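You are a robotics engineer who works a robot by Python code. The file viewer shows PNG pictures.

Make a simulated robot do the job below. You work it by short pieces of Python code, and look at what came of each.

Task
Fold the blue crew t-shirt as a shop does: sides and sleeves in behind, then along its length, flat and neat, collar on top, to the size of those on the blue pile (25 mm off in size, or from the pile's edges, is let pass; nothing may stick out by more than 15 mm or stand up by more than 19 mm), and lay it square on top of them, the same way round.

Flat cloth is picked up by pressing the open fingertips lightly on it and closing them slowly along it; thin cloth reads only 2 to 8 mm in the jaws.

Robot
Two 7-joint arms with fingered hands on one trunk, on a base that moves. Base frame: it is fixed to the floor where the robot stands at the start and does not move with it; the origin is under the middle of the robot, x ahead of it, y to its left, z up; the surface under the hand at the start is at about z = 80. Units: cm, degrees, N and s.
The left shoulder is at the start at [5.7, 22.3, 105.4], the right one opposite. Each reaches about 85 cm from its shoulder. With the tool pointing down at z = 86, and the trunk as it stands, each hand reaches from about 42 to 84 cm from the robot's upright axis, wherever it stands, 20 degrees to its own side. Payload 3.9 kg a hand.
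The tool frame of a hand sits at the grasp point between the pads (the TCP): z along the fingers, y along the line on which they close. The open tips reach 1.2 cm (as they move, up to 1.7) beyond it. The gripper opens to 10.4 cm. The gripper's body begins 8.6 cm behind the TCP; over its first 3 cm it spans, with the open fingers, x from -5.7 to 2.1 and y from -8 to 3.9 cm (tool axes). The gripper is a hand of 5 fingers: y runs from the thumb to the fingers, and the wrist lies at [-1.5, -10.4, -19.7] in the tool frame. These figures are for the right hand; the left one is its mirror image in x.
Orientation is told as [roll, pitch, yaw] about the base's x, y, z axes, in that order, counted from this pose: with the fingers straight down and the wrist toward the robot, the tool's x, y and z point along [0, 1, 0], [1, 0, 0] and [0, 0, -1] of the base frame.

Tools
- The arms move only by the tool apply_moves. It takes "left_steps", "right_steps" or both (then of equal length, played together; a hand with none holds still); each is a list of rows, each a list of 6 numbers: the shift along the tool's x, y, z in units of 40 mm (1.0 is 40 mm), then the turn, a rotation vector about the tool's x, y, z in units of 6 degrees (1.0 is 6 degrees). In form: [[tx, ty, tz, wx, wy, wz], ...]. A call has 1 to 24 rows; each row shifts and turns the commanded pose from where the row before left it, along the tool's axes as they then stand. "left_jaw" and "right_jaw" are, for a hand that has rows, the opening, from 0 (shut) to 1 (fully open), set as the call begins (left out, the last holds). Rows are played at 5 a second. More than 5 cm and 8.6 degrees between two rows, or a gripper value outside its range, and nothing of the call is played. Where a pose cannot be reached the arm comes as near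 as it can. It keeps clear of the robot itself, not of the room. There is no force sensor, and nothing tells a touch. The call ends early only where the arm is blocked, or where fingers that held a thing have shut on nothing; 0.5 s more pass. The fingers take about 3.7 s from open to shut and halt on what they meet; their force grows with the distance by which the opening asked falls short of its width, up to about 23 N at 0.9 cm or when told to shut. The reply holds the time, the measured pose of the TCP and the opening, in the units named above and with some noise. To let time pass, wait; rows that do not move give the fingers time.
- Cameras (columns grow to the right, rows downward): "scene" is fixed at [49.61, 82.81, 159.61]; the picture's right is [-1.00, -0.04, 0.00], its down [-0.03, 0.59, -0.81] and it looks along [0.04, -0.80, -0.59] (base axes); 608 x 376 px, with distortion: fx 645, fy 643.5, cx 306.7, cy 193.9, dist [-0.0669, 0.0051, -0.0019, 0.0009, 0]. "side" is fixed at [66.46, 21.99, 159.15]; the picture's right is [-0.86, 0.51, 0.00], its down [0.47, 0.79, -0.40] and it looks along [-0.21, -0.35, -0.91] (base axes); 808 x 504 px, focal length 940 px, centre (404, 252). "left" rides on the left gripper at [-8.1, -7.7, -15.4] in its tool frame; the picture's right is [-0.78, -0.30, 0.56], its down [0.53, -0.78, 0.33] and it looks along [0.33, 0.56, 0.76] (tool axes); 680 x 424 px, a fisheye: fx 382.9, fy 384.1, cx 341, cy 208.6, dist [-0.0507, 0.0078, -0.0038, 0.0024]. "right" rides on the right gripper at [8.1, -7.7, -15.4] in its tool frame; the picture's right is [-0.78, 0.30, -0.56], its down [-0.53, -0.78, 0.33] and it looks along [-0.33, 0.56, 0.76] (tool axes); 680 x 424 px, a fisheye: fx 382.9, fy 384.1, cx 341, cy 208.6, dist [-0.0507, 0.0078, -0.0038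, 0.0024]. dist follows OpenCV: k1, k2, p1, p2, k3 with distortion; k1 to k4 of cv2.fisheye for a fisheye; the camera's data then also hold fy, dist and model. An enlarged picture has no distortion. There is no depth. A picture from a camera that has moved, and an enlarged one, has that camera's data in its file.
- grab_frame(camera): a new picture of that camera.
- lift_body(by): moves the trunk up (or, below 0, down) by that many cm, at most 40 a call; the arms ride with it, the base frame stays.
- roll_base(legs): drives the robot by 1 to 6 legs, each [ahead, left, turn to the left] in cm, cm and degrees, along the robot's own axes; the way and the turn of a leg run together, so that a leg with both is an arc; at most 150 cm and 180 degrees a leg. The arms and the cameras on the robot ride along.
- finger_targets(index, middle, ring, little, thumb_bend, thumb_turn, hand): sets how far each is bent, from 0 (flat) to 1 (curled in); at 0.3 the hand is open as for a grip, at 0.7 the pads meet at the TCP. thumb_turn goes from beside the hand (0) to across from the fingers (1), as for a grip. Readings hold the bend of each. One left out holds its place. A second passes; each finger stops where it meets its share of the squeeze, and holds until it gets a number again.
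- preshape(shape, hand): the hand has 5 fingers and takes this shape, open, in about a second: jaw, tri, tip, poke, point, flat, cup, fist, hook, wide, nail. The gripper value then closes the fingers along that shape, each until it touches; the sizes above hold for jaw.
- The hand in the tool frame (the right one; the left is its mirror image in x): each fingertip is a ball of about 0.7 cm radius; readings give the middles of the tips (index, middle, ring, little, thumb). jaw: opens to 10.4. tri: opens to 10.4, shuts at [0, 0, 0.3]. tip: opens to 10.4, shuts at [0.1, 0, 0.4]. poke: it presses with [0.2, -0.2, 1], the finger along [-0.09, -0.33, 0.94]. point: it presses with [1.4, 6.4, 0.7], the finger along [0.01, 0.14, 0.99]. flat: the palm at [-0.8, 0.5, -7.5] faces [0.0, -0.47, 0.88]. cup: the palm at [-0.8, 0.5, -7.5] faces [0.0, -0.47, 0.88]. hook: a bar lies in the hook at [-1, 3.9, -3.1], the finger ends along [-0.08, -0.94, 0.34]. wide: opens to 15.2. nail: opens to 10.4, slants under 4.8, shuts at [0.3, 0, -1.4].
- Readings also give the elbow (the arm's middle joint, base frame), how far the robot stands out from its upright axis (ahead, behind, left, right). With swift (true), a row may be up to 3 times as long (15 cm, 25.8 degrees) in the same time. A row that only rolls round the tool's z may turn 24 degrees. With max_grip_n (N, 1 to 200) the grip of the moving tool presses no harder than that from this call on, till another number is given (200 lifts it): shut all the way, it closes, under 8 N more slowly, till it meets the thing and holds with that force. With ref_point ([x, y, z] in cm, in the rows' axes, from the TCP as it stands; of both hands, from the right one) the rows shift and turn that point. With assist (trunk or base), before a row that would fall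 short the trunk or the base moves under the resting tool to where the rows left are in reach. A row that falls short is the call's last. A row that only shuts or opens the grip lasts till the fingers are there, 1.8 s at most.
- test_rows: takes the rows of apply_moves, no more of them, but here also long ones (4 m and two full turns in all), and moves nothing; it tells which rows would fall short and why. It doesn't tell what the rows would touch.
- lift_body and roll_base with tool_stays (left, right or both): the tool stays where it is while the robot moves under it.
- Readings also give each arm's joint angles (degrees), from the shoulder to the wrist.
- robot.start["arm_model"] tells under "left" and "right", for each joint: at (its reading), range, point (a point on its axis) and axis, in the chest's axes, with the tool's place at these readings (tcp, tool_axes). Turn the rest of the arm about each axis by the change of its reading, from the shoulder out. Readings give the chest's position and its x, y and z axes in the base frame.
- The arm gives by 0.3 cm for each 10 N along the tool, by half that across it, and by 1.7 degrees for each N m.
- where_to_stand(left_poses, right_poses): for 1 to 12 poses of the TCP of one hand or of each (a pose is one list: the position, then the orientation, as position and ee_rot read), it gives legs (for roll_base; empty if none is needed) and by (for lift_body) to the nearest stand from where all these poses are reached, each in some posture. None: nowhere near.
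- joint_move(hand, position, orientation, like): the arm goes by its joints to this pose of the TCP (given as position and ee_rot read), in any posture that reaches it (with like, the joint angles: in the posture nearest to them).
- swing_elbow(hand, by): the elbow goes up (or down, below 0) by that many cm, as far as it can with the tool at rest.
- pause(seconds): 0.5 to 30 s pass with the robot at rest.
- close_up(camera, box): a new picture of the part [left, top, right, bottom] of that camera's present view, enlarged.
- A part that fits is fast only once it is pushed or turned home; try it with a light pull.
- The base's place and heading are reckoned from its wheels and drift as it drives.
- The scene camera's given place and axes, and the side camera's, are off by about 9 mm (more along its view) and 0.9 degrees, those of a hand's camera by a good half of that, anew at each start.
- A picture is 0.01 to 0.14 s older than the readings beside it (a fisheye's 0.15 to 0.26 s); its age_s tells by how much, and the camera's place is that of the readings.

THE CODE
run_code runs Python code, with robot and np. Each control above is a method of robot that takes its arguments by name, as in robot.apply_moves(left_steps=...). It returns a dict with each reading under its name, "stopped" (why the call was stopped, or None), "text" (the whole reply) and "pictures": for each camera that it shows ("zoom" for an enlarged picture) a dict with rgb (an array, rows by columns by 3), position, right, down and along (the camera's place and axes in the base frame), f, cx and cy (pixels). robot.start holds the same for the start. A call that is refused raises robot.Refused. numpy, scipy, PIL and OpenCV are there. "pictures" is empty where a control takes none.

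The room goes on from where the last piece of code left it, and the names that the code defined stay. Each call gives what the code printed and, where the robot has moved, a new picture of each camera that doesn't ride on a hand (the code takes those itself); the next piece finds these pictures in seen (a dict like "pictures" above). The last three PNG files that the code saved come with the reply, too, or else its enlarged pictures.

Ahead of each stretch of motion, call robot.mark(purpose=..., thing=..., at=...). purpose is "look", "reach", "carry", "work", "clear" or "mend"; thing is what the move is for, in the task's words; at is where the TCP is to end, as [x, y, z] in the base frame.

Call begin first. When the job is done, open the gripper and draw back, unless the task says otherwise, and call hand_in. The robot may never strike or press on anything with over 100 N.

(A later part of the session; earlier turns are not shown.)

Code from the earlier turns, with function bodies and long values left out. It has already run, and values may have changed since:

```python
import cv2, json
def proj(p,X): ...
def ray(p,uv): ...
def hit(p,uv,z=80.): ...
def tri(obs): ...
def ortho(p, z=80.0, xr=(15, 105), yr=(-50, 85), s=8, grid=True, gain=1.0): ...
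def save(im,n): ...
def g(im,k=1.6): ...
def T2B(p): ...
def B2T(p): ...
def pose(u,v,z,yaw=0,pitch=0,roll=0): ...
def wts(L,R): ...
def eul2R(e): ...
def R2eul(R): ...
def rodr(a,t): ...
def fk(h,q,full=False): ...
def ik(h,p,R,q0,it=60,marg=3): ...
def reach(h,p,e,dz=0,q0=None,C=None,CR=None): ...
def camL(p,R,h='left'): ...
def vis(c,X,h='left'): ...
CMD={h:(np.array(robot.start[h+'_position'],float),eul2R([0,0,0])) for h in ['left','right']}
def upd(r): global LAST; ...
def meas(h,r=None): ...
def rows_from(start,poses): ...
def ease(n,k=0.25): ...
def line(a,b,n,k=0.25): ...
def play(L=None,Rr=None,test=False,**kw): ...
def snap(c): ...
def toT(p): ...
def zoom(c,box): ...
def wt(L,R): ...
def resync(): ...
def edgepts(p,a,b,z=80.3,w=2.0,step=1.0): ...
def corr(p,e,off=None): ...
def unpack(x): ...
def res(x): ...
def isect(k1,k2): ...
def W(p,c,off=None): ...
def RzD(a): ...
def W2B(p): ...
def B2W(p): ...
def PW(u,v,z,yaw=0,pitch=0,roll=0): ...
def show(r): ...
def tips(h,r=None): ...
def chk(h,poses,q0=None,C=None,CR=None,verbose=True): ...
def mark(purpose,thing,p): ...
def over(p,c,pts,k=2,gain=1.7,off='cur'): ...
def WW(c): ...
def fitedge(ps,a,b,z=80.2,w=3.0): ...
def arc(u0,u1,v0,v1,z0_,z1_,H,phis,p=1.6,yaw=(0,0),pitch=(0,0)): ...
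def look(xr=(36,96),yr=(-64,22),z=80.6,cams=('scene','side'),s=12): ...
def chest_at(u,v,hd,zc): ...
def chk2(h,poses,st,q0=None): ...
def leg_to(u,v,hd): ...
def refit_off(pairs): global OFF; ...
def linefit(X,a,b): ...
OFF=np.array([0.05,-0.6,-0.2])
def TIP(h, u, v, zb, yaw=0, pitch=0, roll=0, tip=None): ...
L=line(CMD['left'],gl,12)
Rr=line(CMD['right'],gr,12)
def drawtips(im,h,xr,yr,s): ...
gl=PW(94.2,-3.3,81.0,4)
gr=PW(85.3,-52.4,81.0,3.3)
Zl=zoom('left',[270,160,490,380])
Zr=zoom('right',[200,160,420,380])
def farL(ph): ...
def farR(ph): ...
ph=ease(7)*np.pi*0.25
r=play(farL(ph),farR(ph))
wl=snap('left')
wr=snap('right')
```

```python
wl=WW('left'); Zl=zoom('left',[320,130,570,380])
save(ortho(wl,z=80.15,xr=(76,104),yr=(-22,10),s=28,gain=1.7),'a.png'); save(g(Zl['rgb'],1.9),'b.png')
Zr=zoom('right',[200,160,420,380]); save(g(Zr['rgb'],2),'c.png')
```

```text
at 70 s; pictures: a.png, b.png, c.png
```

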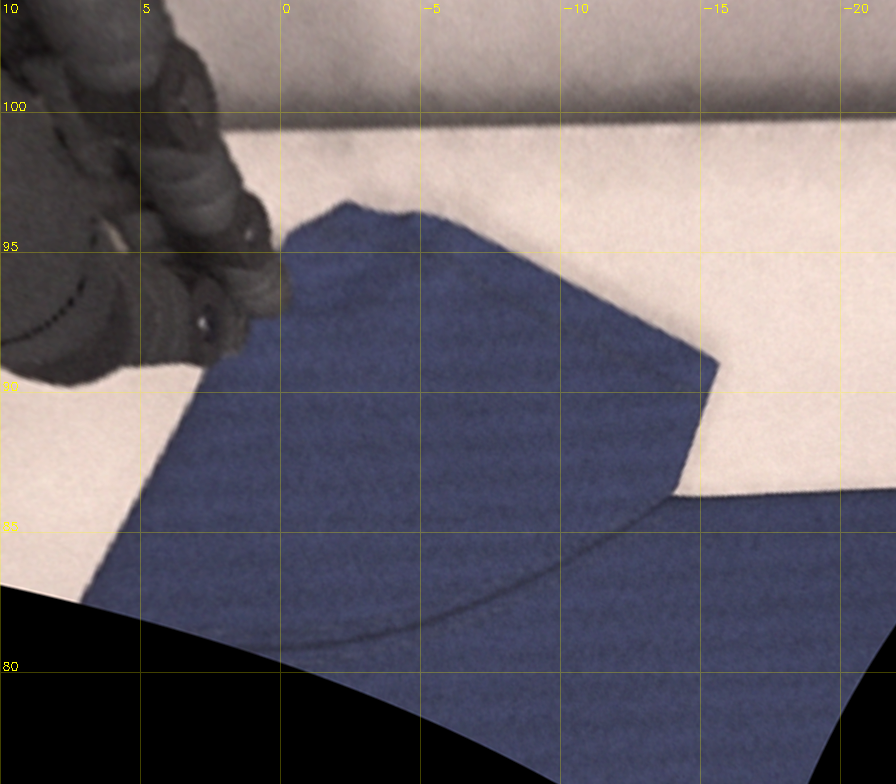

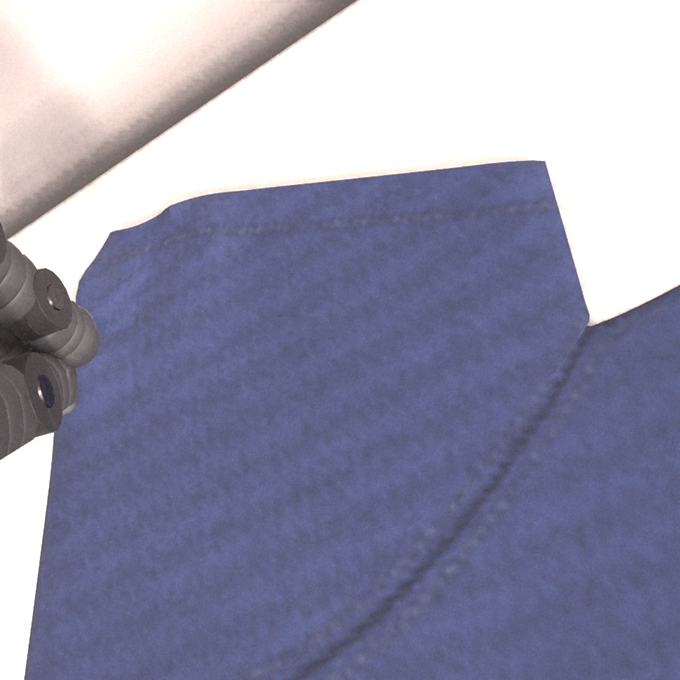

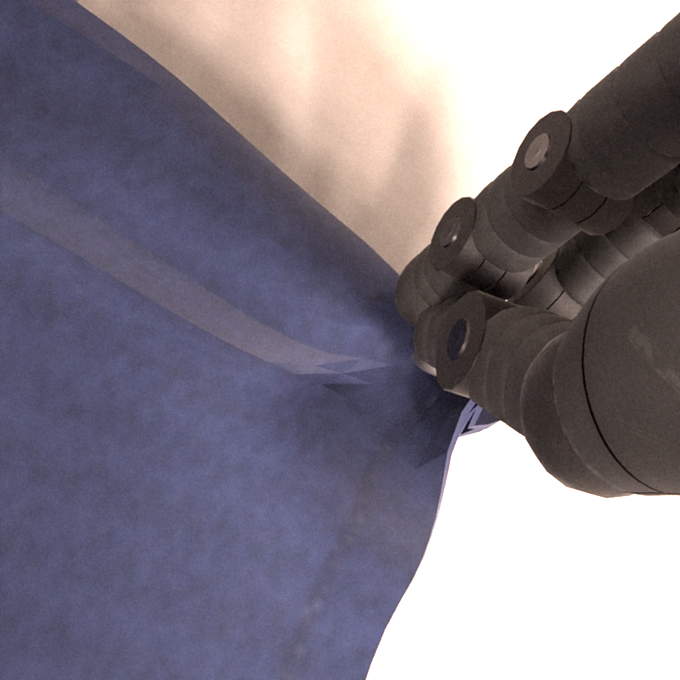

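```python
g0=PW(92.8,-3.9,83.5,4); gl=PW(92.8,-3.9,80.95,4)
mark('mend','far sleeve of the blue crew t-shirt',gl[0])
r=play(line(CMD['left'],g0,7)+line(g0,gl,4),None,left_jaw=0.35)
print(tips('left'))
r=play([CMD['left']]*5,None,left_jaw=0.0)
print(r['left_fingertips'],r['left_bend'])
Zl=zoom('left',[270,160,490,380]); save(g(Zl['rgb'],1.8),'a.png')
wl=WW('left'); save(ortho(wl,z=80.15,xr=(76,104),yr=(-22,10),s=28,gain=1.7),'b.png')
wd=WW('side'); print(fitedge([wd],(51.3,-56),(49,0),z=80.6)[::5].T)
```

```text
t 72.7 stopped None
left W [92.92 -3.87 81.18] rot [ 0.  -0.3  3.8] open 3.81 err [0.12 0.03 0.23] q [77.3, 31.1, -99.9, 49.7, 62.4, -39.5, 48.9]
right W [ 83.45 -52.59  84.4 ] rot [0.  0.  3.3] open 0.0 err [ 0.09 -0.1   0.02] q [76.0, 31.0, -90.4, 64.8, -119.2, 44.0, -145.6]
base W [ 21.36 -24.91] -7.9 chest [ 19.41 -24.87 119.34] 1.6
[[95.48 -4.2  80.82]
 [95.32 -2.64 80.74]
 [95.28 -0.89 81.17]
 [95.46  0.5  82.47]
 [90.28 -4.08 80.84]]
t 76.0 stopped None
left W [92.9  -3.9  81.25] rot [ 0.  -0.2  3.8] open 0.0 err [0.1 0.  0.3] q [77.3, 31.1, -99.8, 49.7, 62.6, -39.6, 48.7]
right W [ 83.45 -52.59  84.39] rot [0.  0.  3.3] open 0.0 err [ 0.09 -0.1   0.01] q [76.0, 30.9, -90.4, 64.7, -119.1, 43.9, -145.7]
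base W [ 21.35 -24.91] -7.9 chest [ 19.37 -24.88 119.33] 1.6
[[-0.71, 0.61, 0.51], [1.31, 0.02, 0.42], [2.81, 0.04, -0.01], [4.28, 0.19, -1.2], [0.02, -0.79, 0.47]] [0.68, 0.71, 0.72, 0.72, 0.7, 1.0]
[[ 51.18  50.9   50.77  50.69  50.64  50.57  50.44  50.34  50.25  50.15  50.19]
 [-54.8  -49.81 -44.81 -39.81 -34.81 -29.81 -24.81 -19.81 -14.81  -9.81  -4.8 ]]
at 76 s; pictures: scene, side, a.png, b.png
```

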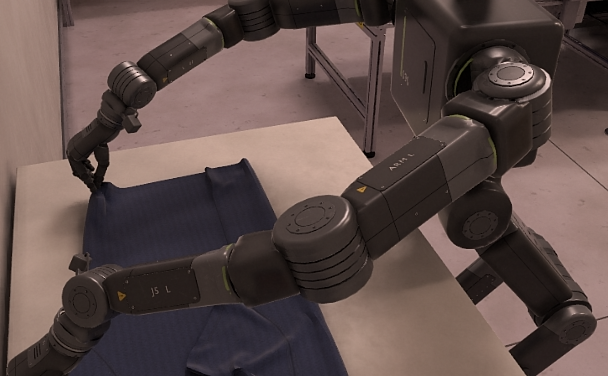

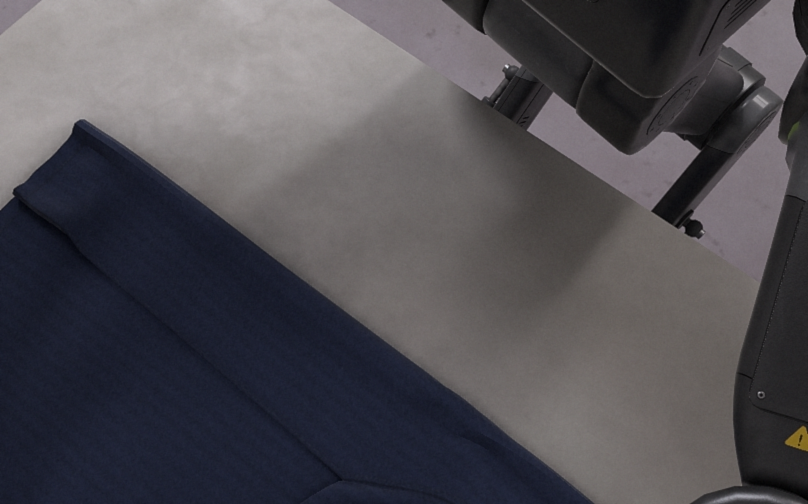

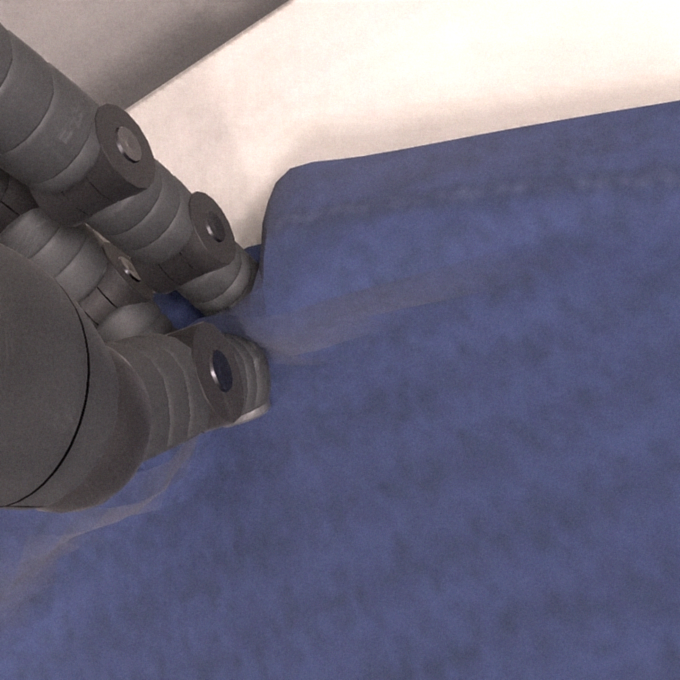

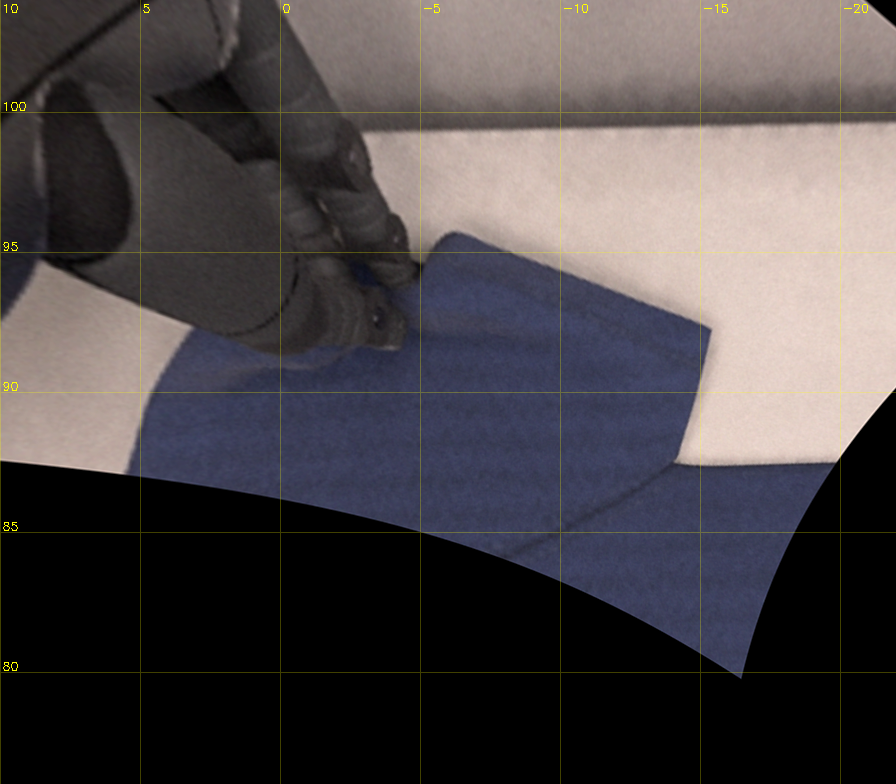

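```python
def farL(ph): return arc(92.8,65.7,-3.9,-4.5,81.3,82.9,94.0,ph,yaw=(4,-8))
ph=ease(11)*np.pi*0.5
mark('work','fold the far side and sleeve in',PW(65.7,-4.5,82.9)[0])
r=play(farL(ph),farR(np.maximum(ph,np.pi*0.25)))
wl=snap('left'); wr=snap('right')
save(np.vstack([g(wl['rgb'],1.8),g(wr['rgb'],1.9)]),'c.png')
```

```text
t 78.7 stopped None
left W [79.33 -4.11 93.94] rot [ 0.1  0.1 -1.8] open 0.0 err [ 0.08  0.09 -0.06] q [92.1, 56.7, -100.8, 101.6, 55.2, -59.2, 62.9]
right W [ 79.92 -52.71  86.29] rot [0.  0.  2.9] open 0.0 err [ 0.12 -0.06 -0.01] q [77.1, 37.8, -90.6, 78.0, -123.6, 47.9, -138.0]
base W [ 21.36 -24.91] -7.9 chest [ 19.4  -24.82 119.41] 1.6
at 80 s; pictures: scene, side, c.png
```

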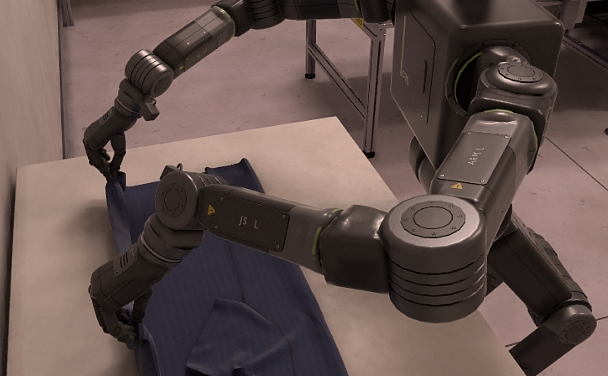

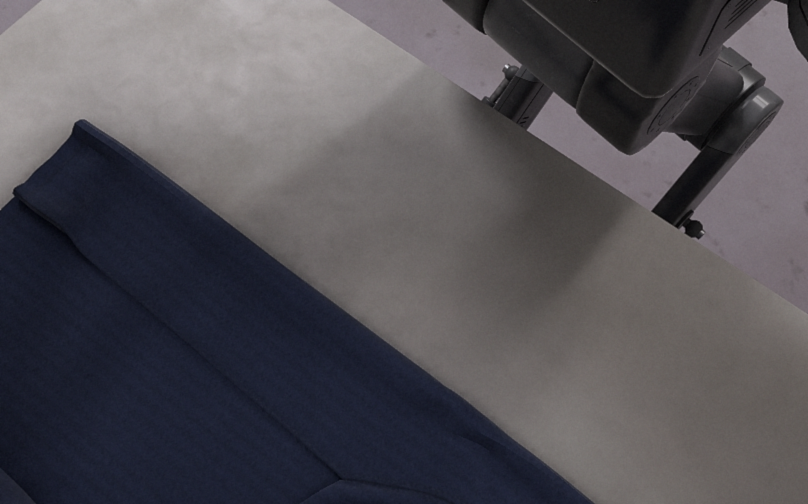

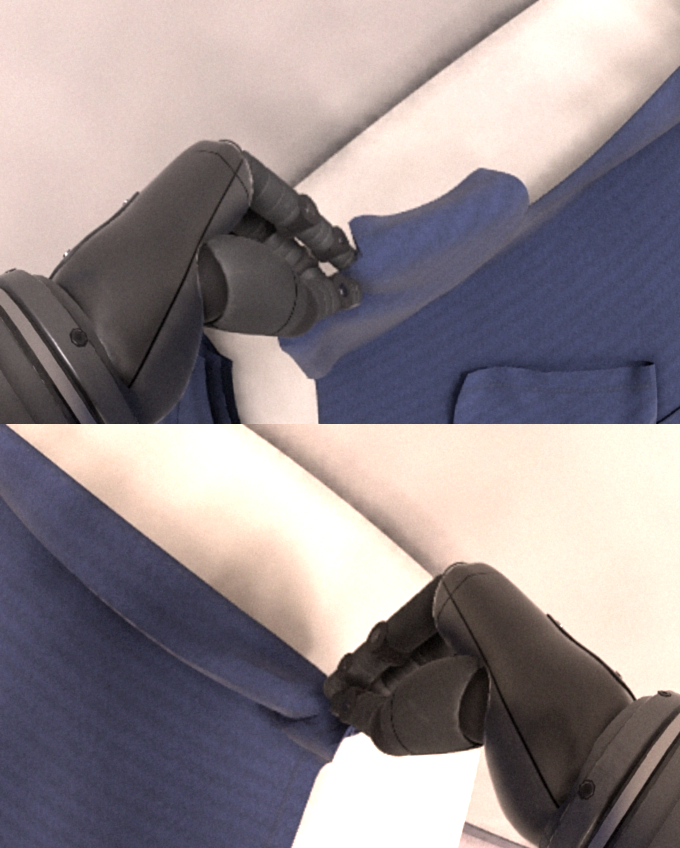

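```python
ph=np.pi*0.5+ease(11)*np.pi*0.5
r=play(farL(ph),farR(ph))
wl=snap('left'); wr=snap('right')
save(np.vstack([g(wl['rgb'],1.8),g(wr['rgb'],1.9)]),'c.png')
save(ortho(WW('scene'),z=80.6,xr=(40,100),yr=(-64,22),s=12,gain=2),'a.png')
save(np.maximum(ortho(W(wl,'left',OFF),z=80.6,xr=(40,100),yr=(-64,22),s=12,gain=1.8)*(np.arange(1032)<560)[None,:,None],ortho(W(wr,'right',OFF),z=80.6,xr=(40,100),yr=(-64,22),s=12,gain=1.8)*(np.arange(1032)>=560)[None,:,None]).astype(np.uint8),'b.png')
```

```text
t 82.2 stopped None
left W [65.74 -4.44 82.87] rot [ 0.1  0.  -7.9] open 0.0 err [ 0.04  0.06 -0.03] q [77.9, 66.3, -109.0, 122.9, 26.5, -55.4, 82.1]
right W [ 74.38 -52.98  82.43] rot [0.  0.  2.4] open 0.0 err [ 0.08 -0.08  0.03] q [71.8, 44.4, -91.8, 89.6, -134.0, 47.4, -127.8]
base W [ 21.36 -24.91] -7.9 chest [ 19.31 -24.82 119.3 ] 1.6
at 83 s; pictures: scene, side, c.png, a.png, b.png
```

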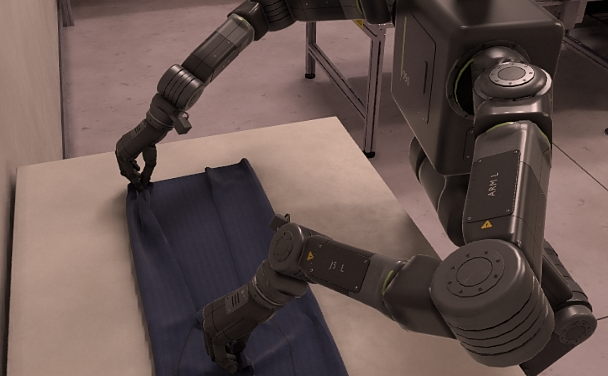

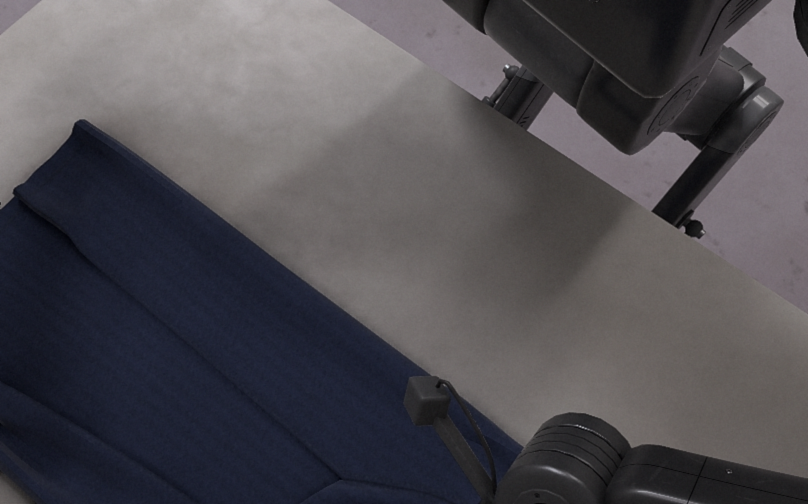

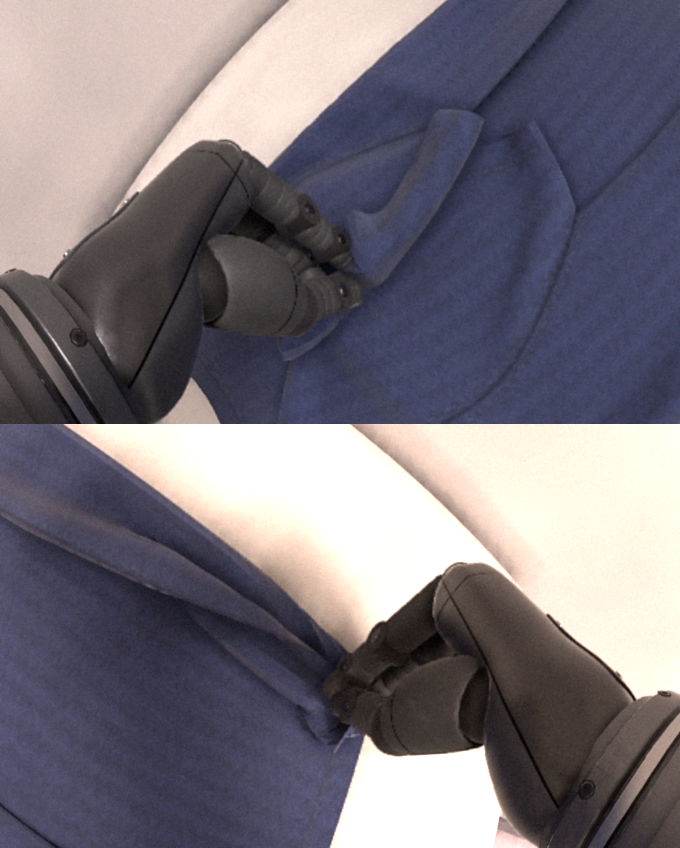

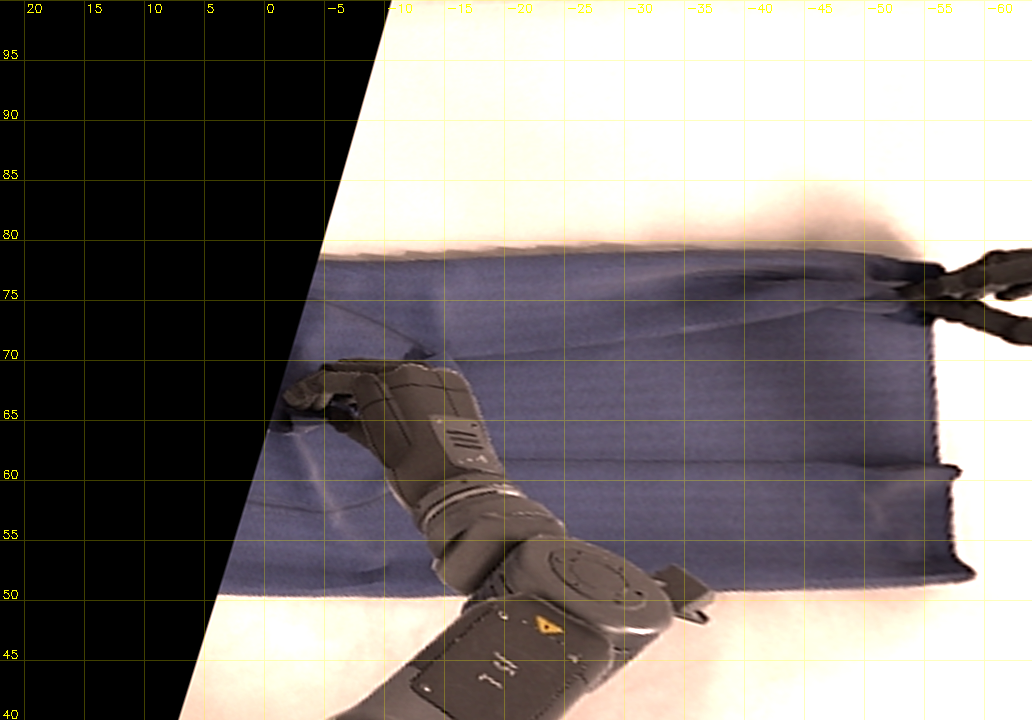

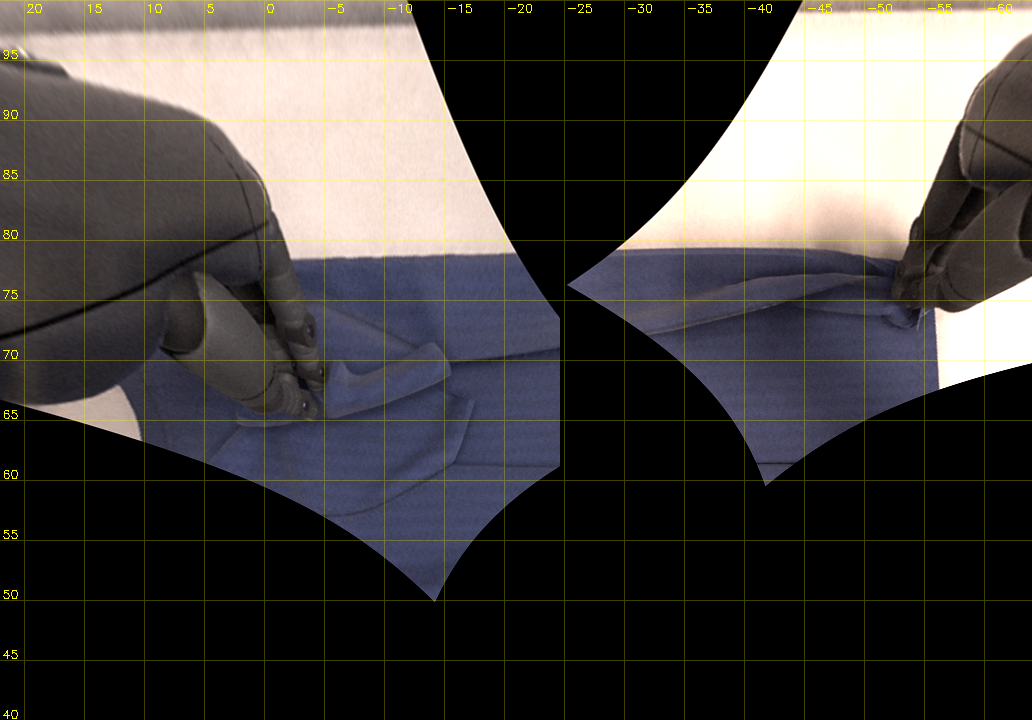

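```python
Zr=zoom('right',[170,140,420,390]); Zl=zoom('left',[250,90,540,380]); Zs=zoom('scene',[105,160,195,240])
save(g(Zr['rgb'],2.2),'a.png'); save(g(Zl['rgb'],2),'b.png'); save(g(Zs['rgb'],2.6),'c.png')
```

```text
at 83 s; pictures: a.png, b.png, c.png
```

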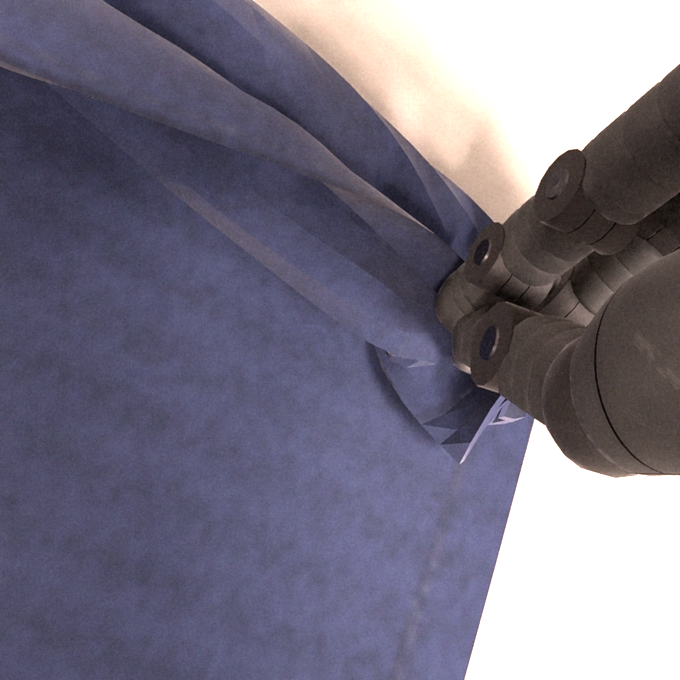

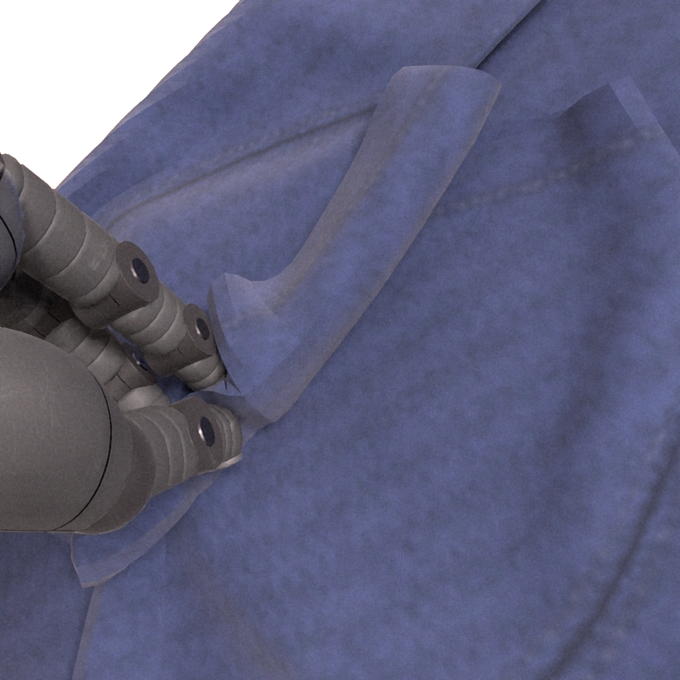

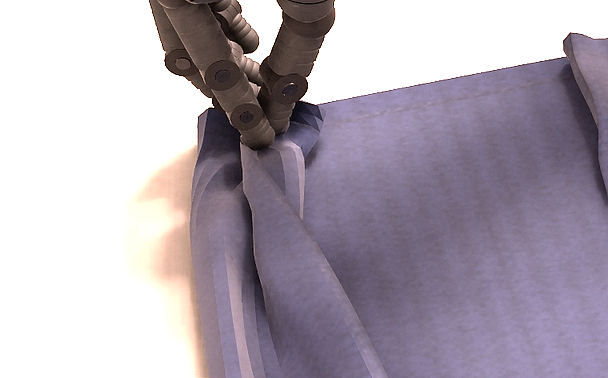

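```python
m=PW(72.5,-53.0,83.6,2); e_=PW(70.8,-53.1,82.7,2)
mark('work','lay the far hem corner flat',e_[0])
r=play(None,line(CMD['right'],m,3)+line(m,e_,4))
Zr=zoom('right',[170,140,420,390]); Zs=zoom('scene',[105,160,195,240])
save(g(Zr['rgb'],2.2),'a.png'); save(g(Zs['rgb'],2.6),'c.png')
save(ortho(WW('scene'),z=80.6,xr=(40,100),yr=(-64,22),s=12,gain=2),'b.png')
```

```text
t 84.8 stopped None
left W [65.73 -4.43 82.89] rot [ 0.1  0.  -7.9] open 0.0 err [ 0.03  0.07 -0.01] q [77.9, 66.3, -109.0, 122.9, 26.6, -55.5, 82.1]
right W [ 70.9  -53.18  82.75] rot [0. 0. 2.] open 0.0 err [ 0.1  -0.08  0.05] q [70.6, 49.3, -91.6, 98.3, -138.0, 50.0, -123.1]
base W [ 21.36 -24.91] -7.9 chest [ 19.3  -24.82 119.3 ] 1.6
at 85 s; pictures: scene, side, a.png, c.png, b.png
```

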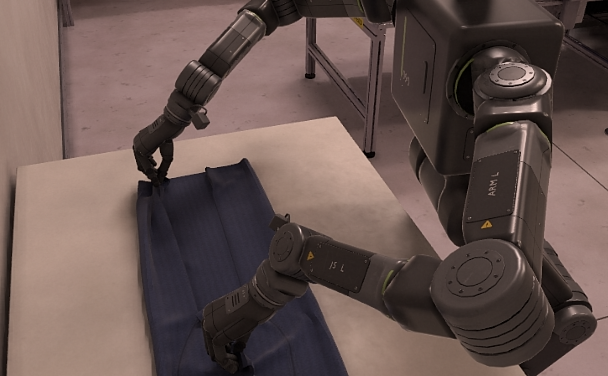

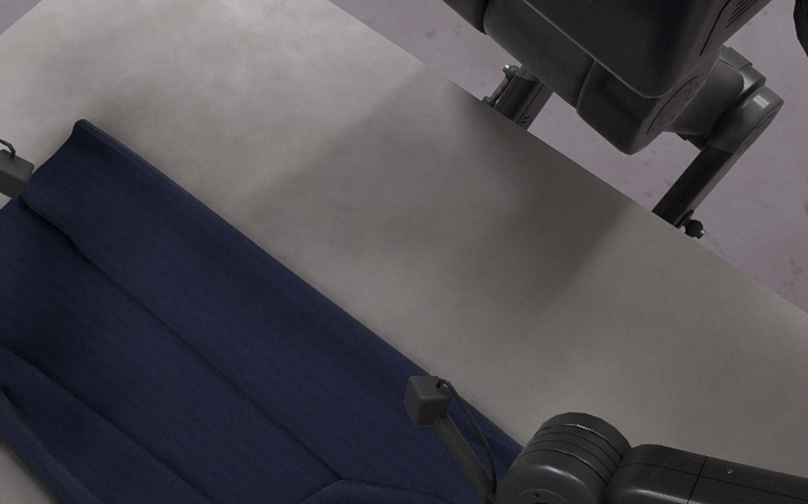

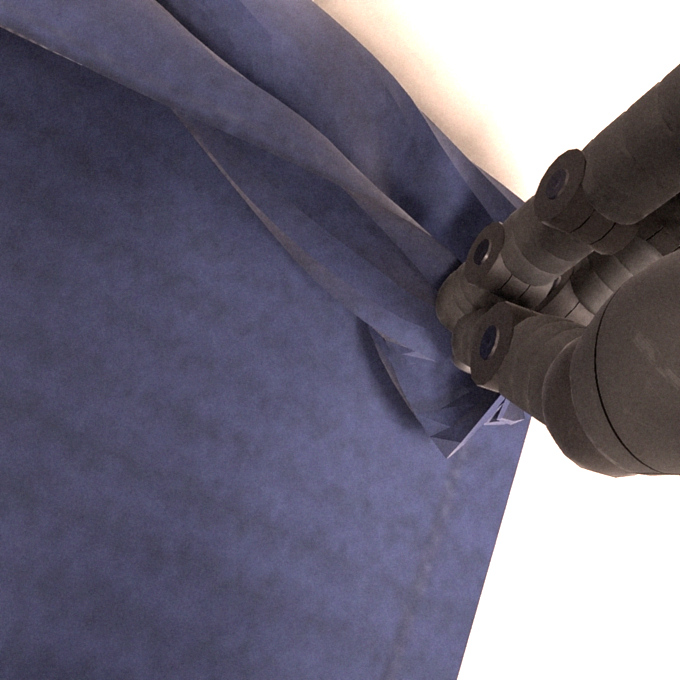

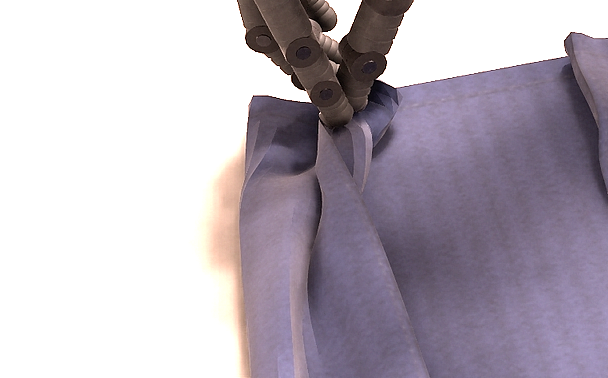

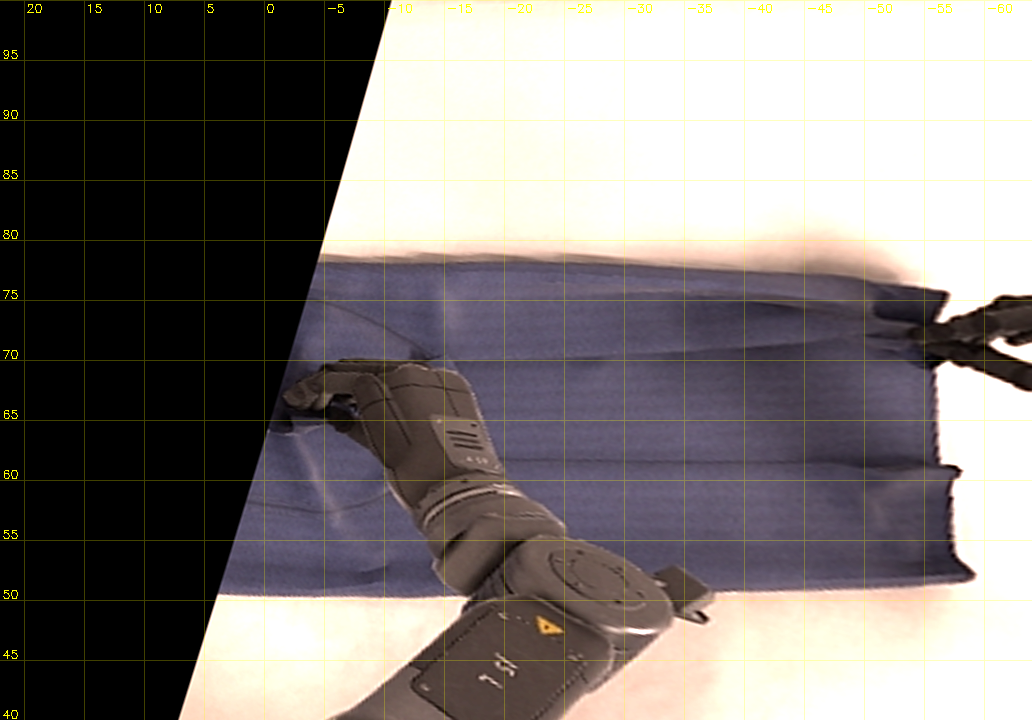

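```python
m=PW(76.5,-52.9,86.0,2,-15); e_=PW(74.5,-52.9,84.0,2,-35)
Rr=line(CMD['right'],m,6)+line(m,e_,6)
print(chk('right',Rr,verbose=False))
r=play(None,Rr,test=True)
if 'every row' in r['text']:
    mark('mend','far hem corner of the blue crew t-shirt',e_[0])
    r=play(None,Rr); print(r['right_elbow'])
    Zr=zoom('right',[170,140,420,390]); Zs=zoom('scene',[105,150,215,240])
    save(g(Zr['rgb'],2.2),'a.png'); save(g(Zs['rgb'],2.6),'c.png')
    save(ortho(WW('scene'),z=80.6,xr=(40,100),yr=(-64,22),s=12,gain=2),'b.png')
```

```text
(np.float64(1.5), array([  11.86,   25.01,  -15.72,   98.97, -161.  ,   30.47, -169.  ]))
right hand would fall short: row 10 (row 10: joint 5, 7 at its end (1 is at the shoulder); short by 0.4 cm and 3.0 degrees; another posture of the arm reaches the last pose; with assist the robot looks for a place from which the rows are in reach)
right fingertips at the last pose, as now bent (base frame): [[88.6, -22.2, 83.9], [88.9, -24.2, 83.7], [89.2, -25.6, 84.0], [89.4, -27.2, 85.1], [88.3, -23.0, 83.8]]
at 85 s; pictures: scene, side
```

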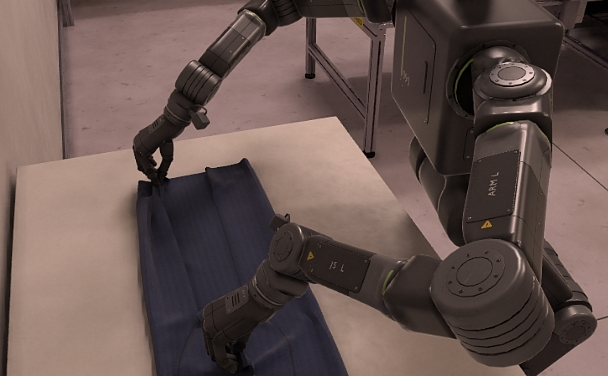

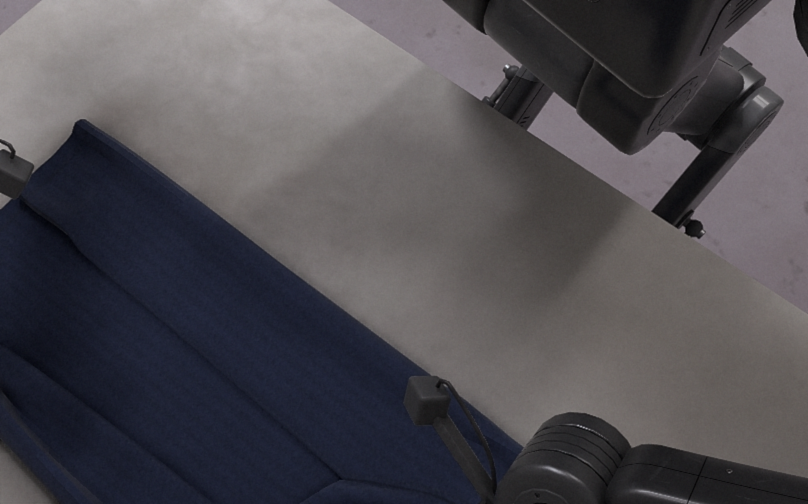

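```python
m=PW(77.0,-52.9,86.0,2,-10); e_=PW(75.0,-52.9,83.8,2,-20)
Rr=line(CMD['right'],m,6)+line(m,e_,5)
print(chk('right',Rr,verbose=False))
r=play(None,Rr,test=True)
if 'every row' in r['text']:
    mark('mend','far hem corner of the blue crew t-shirt',e_[0])
    r=play(None,Rr); print(r['right_elbow'])
    Zr=zoom('right',[170,140,420,390]); Zs=zoom('scene',[105,150,215,240])
    save(g(Zr['rgb'],2.2),'a.png'); save(g(Zs['rgb'],2.6),'c.png')
    save(ortho(WW('scene'),z=80.6,xr=(40,100),yr=(-64,22),s=12,gain=2),'b.png')
```

```text
(np.float64(0.5), array([  23.91,   30.3 ,  -26.97,   97.86, -161.  ,   49.8 , -157.64]))
every row is in reach
right fingertips at the last pose, as now bent (base frame): [[89.0, -22.0, 83.5], [89.2, -24.0, 83.4], [89.7, -25.4, 83.8], [90.1, -26.9, 85.0], [88.7, -22.8, 83.6]]
t 87.6 stopped None
left W [65.71 -4.43 82.93] rot [ 0.1  0.  -7.9] open 0.0 err [0.01 0.07 0.03] q [77.8, 66.3, -109.0, 122.8, 26.5, -55.4, 82.2]
right W [ 75.02 -53.02  83.87] rot [  0.1 -20.1   2.1] open 0.0 err [ 0.02 -0.12  0.07] q [24.8, 32.5, -30.6, 98.7, -163.8, 49.0, -152.1]
base W [ 21.36 -24.91] -7.9 chest [ 19.25 -24.81 119.39] 1.5
[51.4, -50.6, 94.2]
at 88 s; pictures: scene, side, a.png, c.png, b.png
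```

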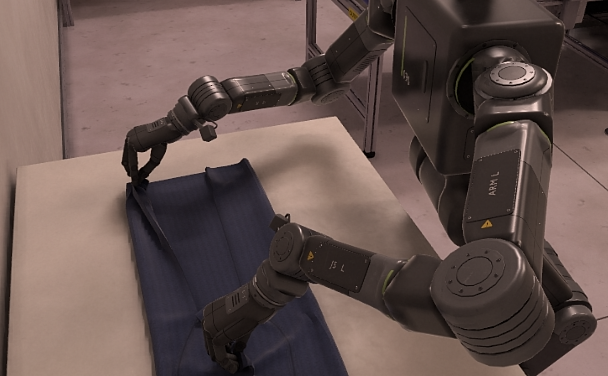

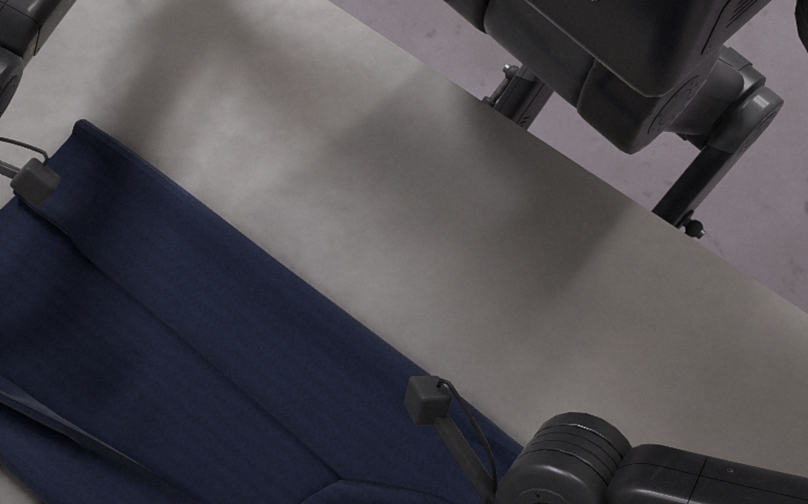

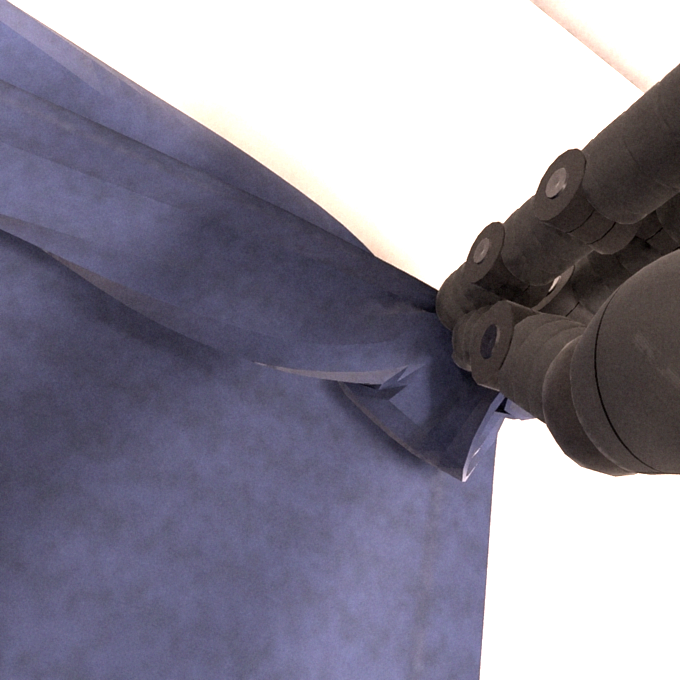

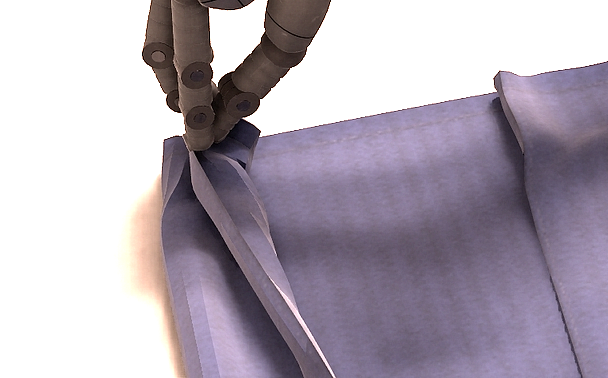

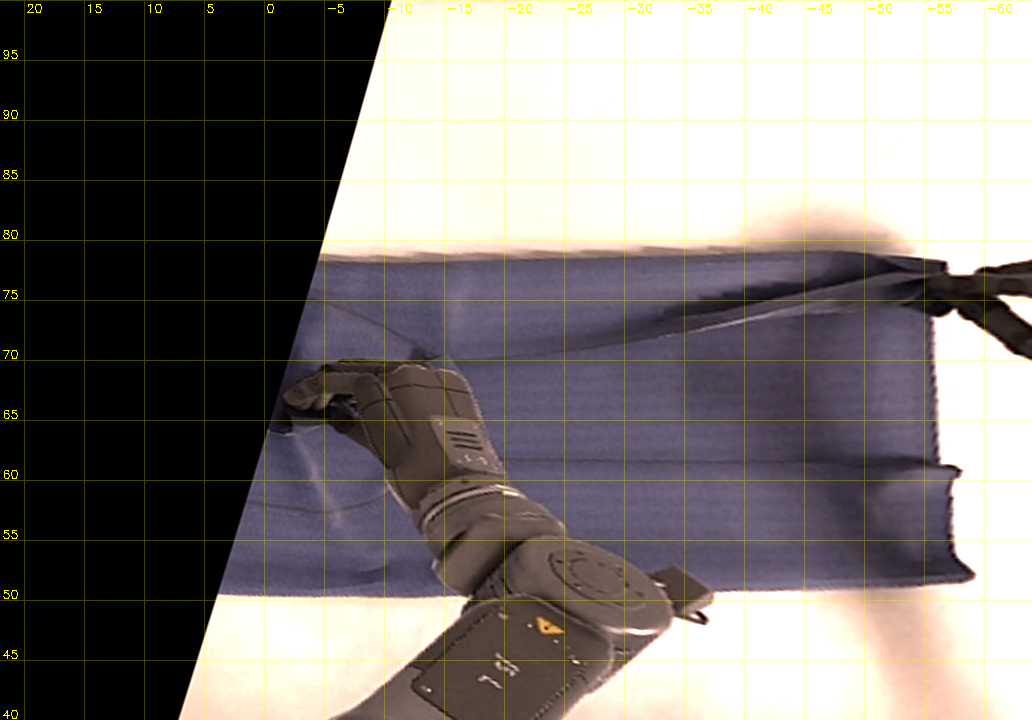

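```python
a=PW(63.3,-4.5,82.9,-8,0); b=PW(72.3,-53.0,83.3,2,0)
mark('clear','far side of the blue crew t-shirt',a[0])
r=play(line(CMD['left'],a,9),line(CMD['right'],b,9),left_jaw=0.45,right_jaw=0.45)
Zr=zoom('right',[170,140,420,390]); Zl=zoom('left',[250,90,540,380]); Zs=zoom('scene',[105,150,215,240])
save(np.hstack([g(Zl['rgb'],2),g(Zr['rgb'],2.2)]),'a.png'); save(g(Zs['rgb'],2.6),'c.png')
save(ortho(WW('scene'),z=80.6,xr=(40,100),yr=(-64,22),s=12,gain=2),'b.png')
```

```text
t 91.0 stopped None
left W [63.42 -4.46 82.84] rot [ 0.1  0.  -7.9] open 4.62 err [ 0.12  0.04 -0.06] q [76.1, 68.0, -109.2, 126.9, 23.3, -57.5, 84.3]
right W [ 72.4  -53.03  83.29] rot [ 0.1 -0.1  2.1] open 4.65 err [ 0.1  -0.03 -0.01] q [40.5, 38.2, -45.2, 95.3, -145.5, 66.5, -149.1]
base W [ 21.36 -24.91] -7.9 chest [ 19.29 -24.8  119.37] 1.6
at 91 s; pictures: scene, side, a.png, c.png, b.png
```

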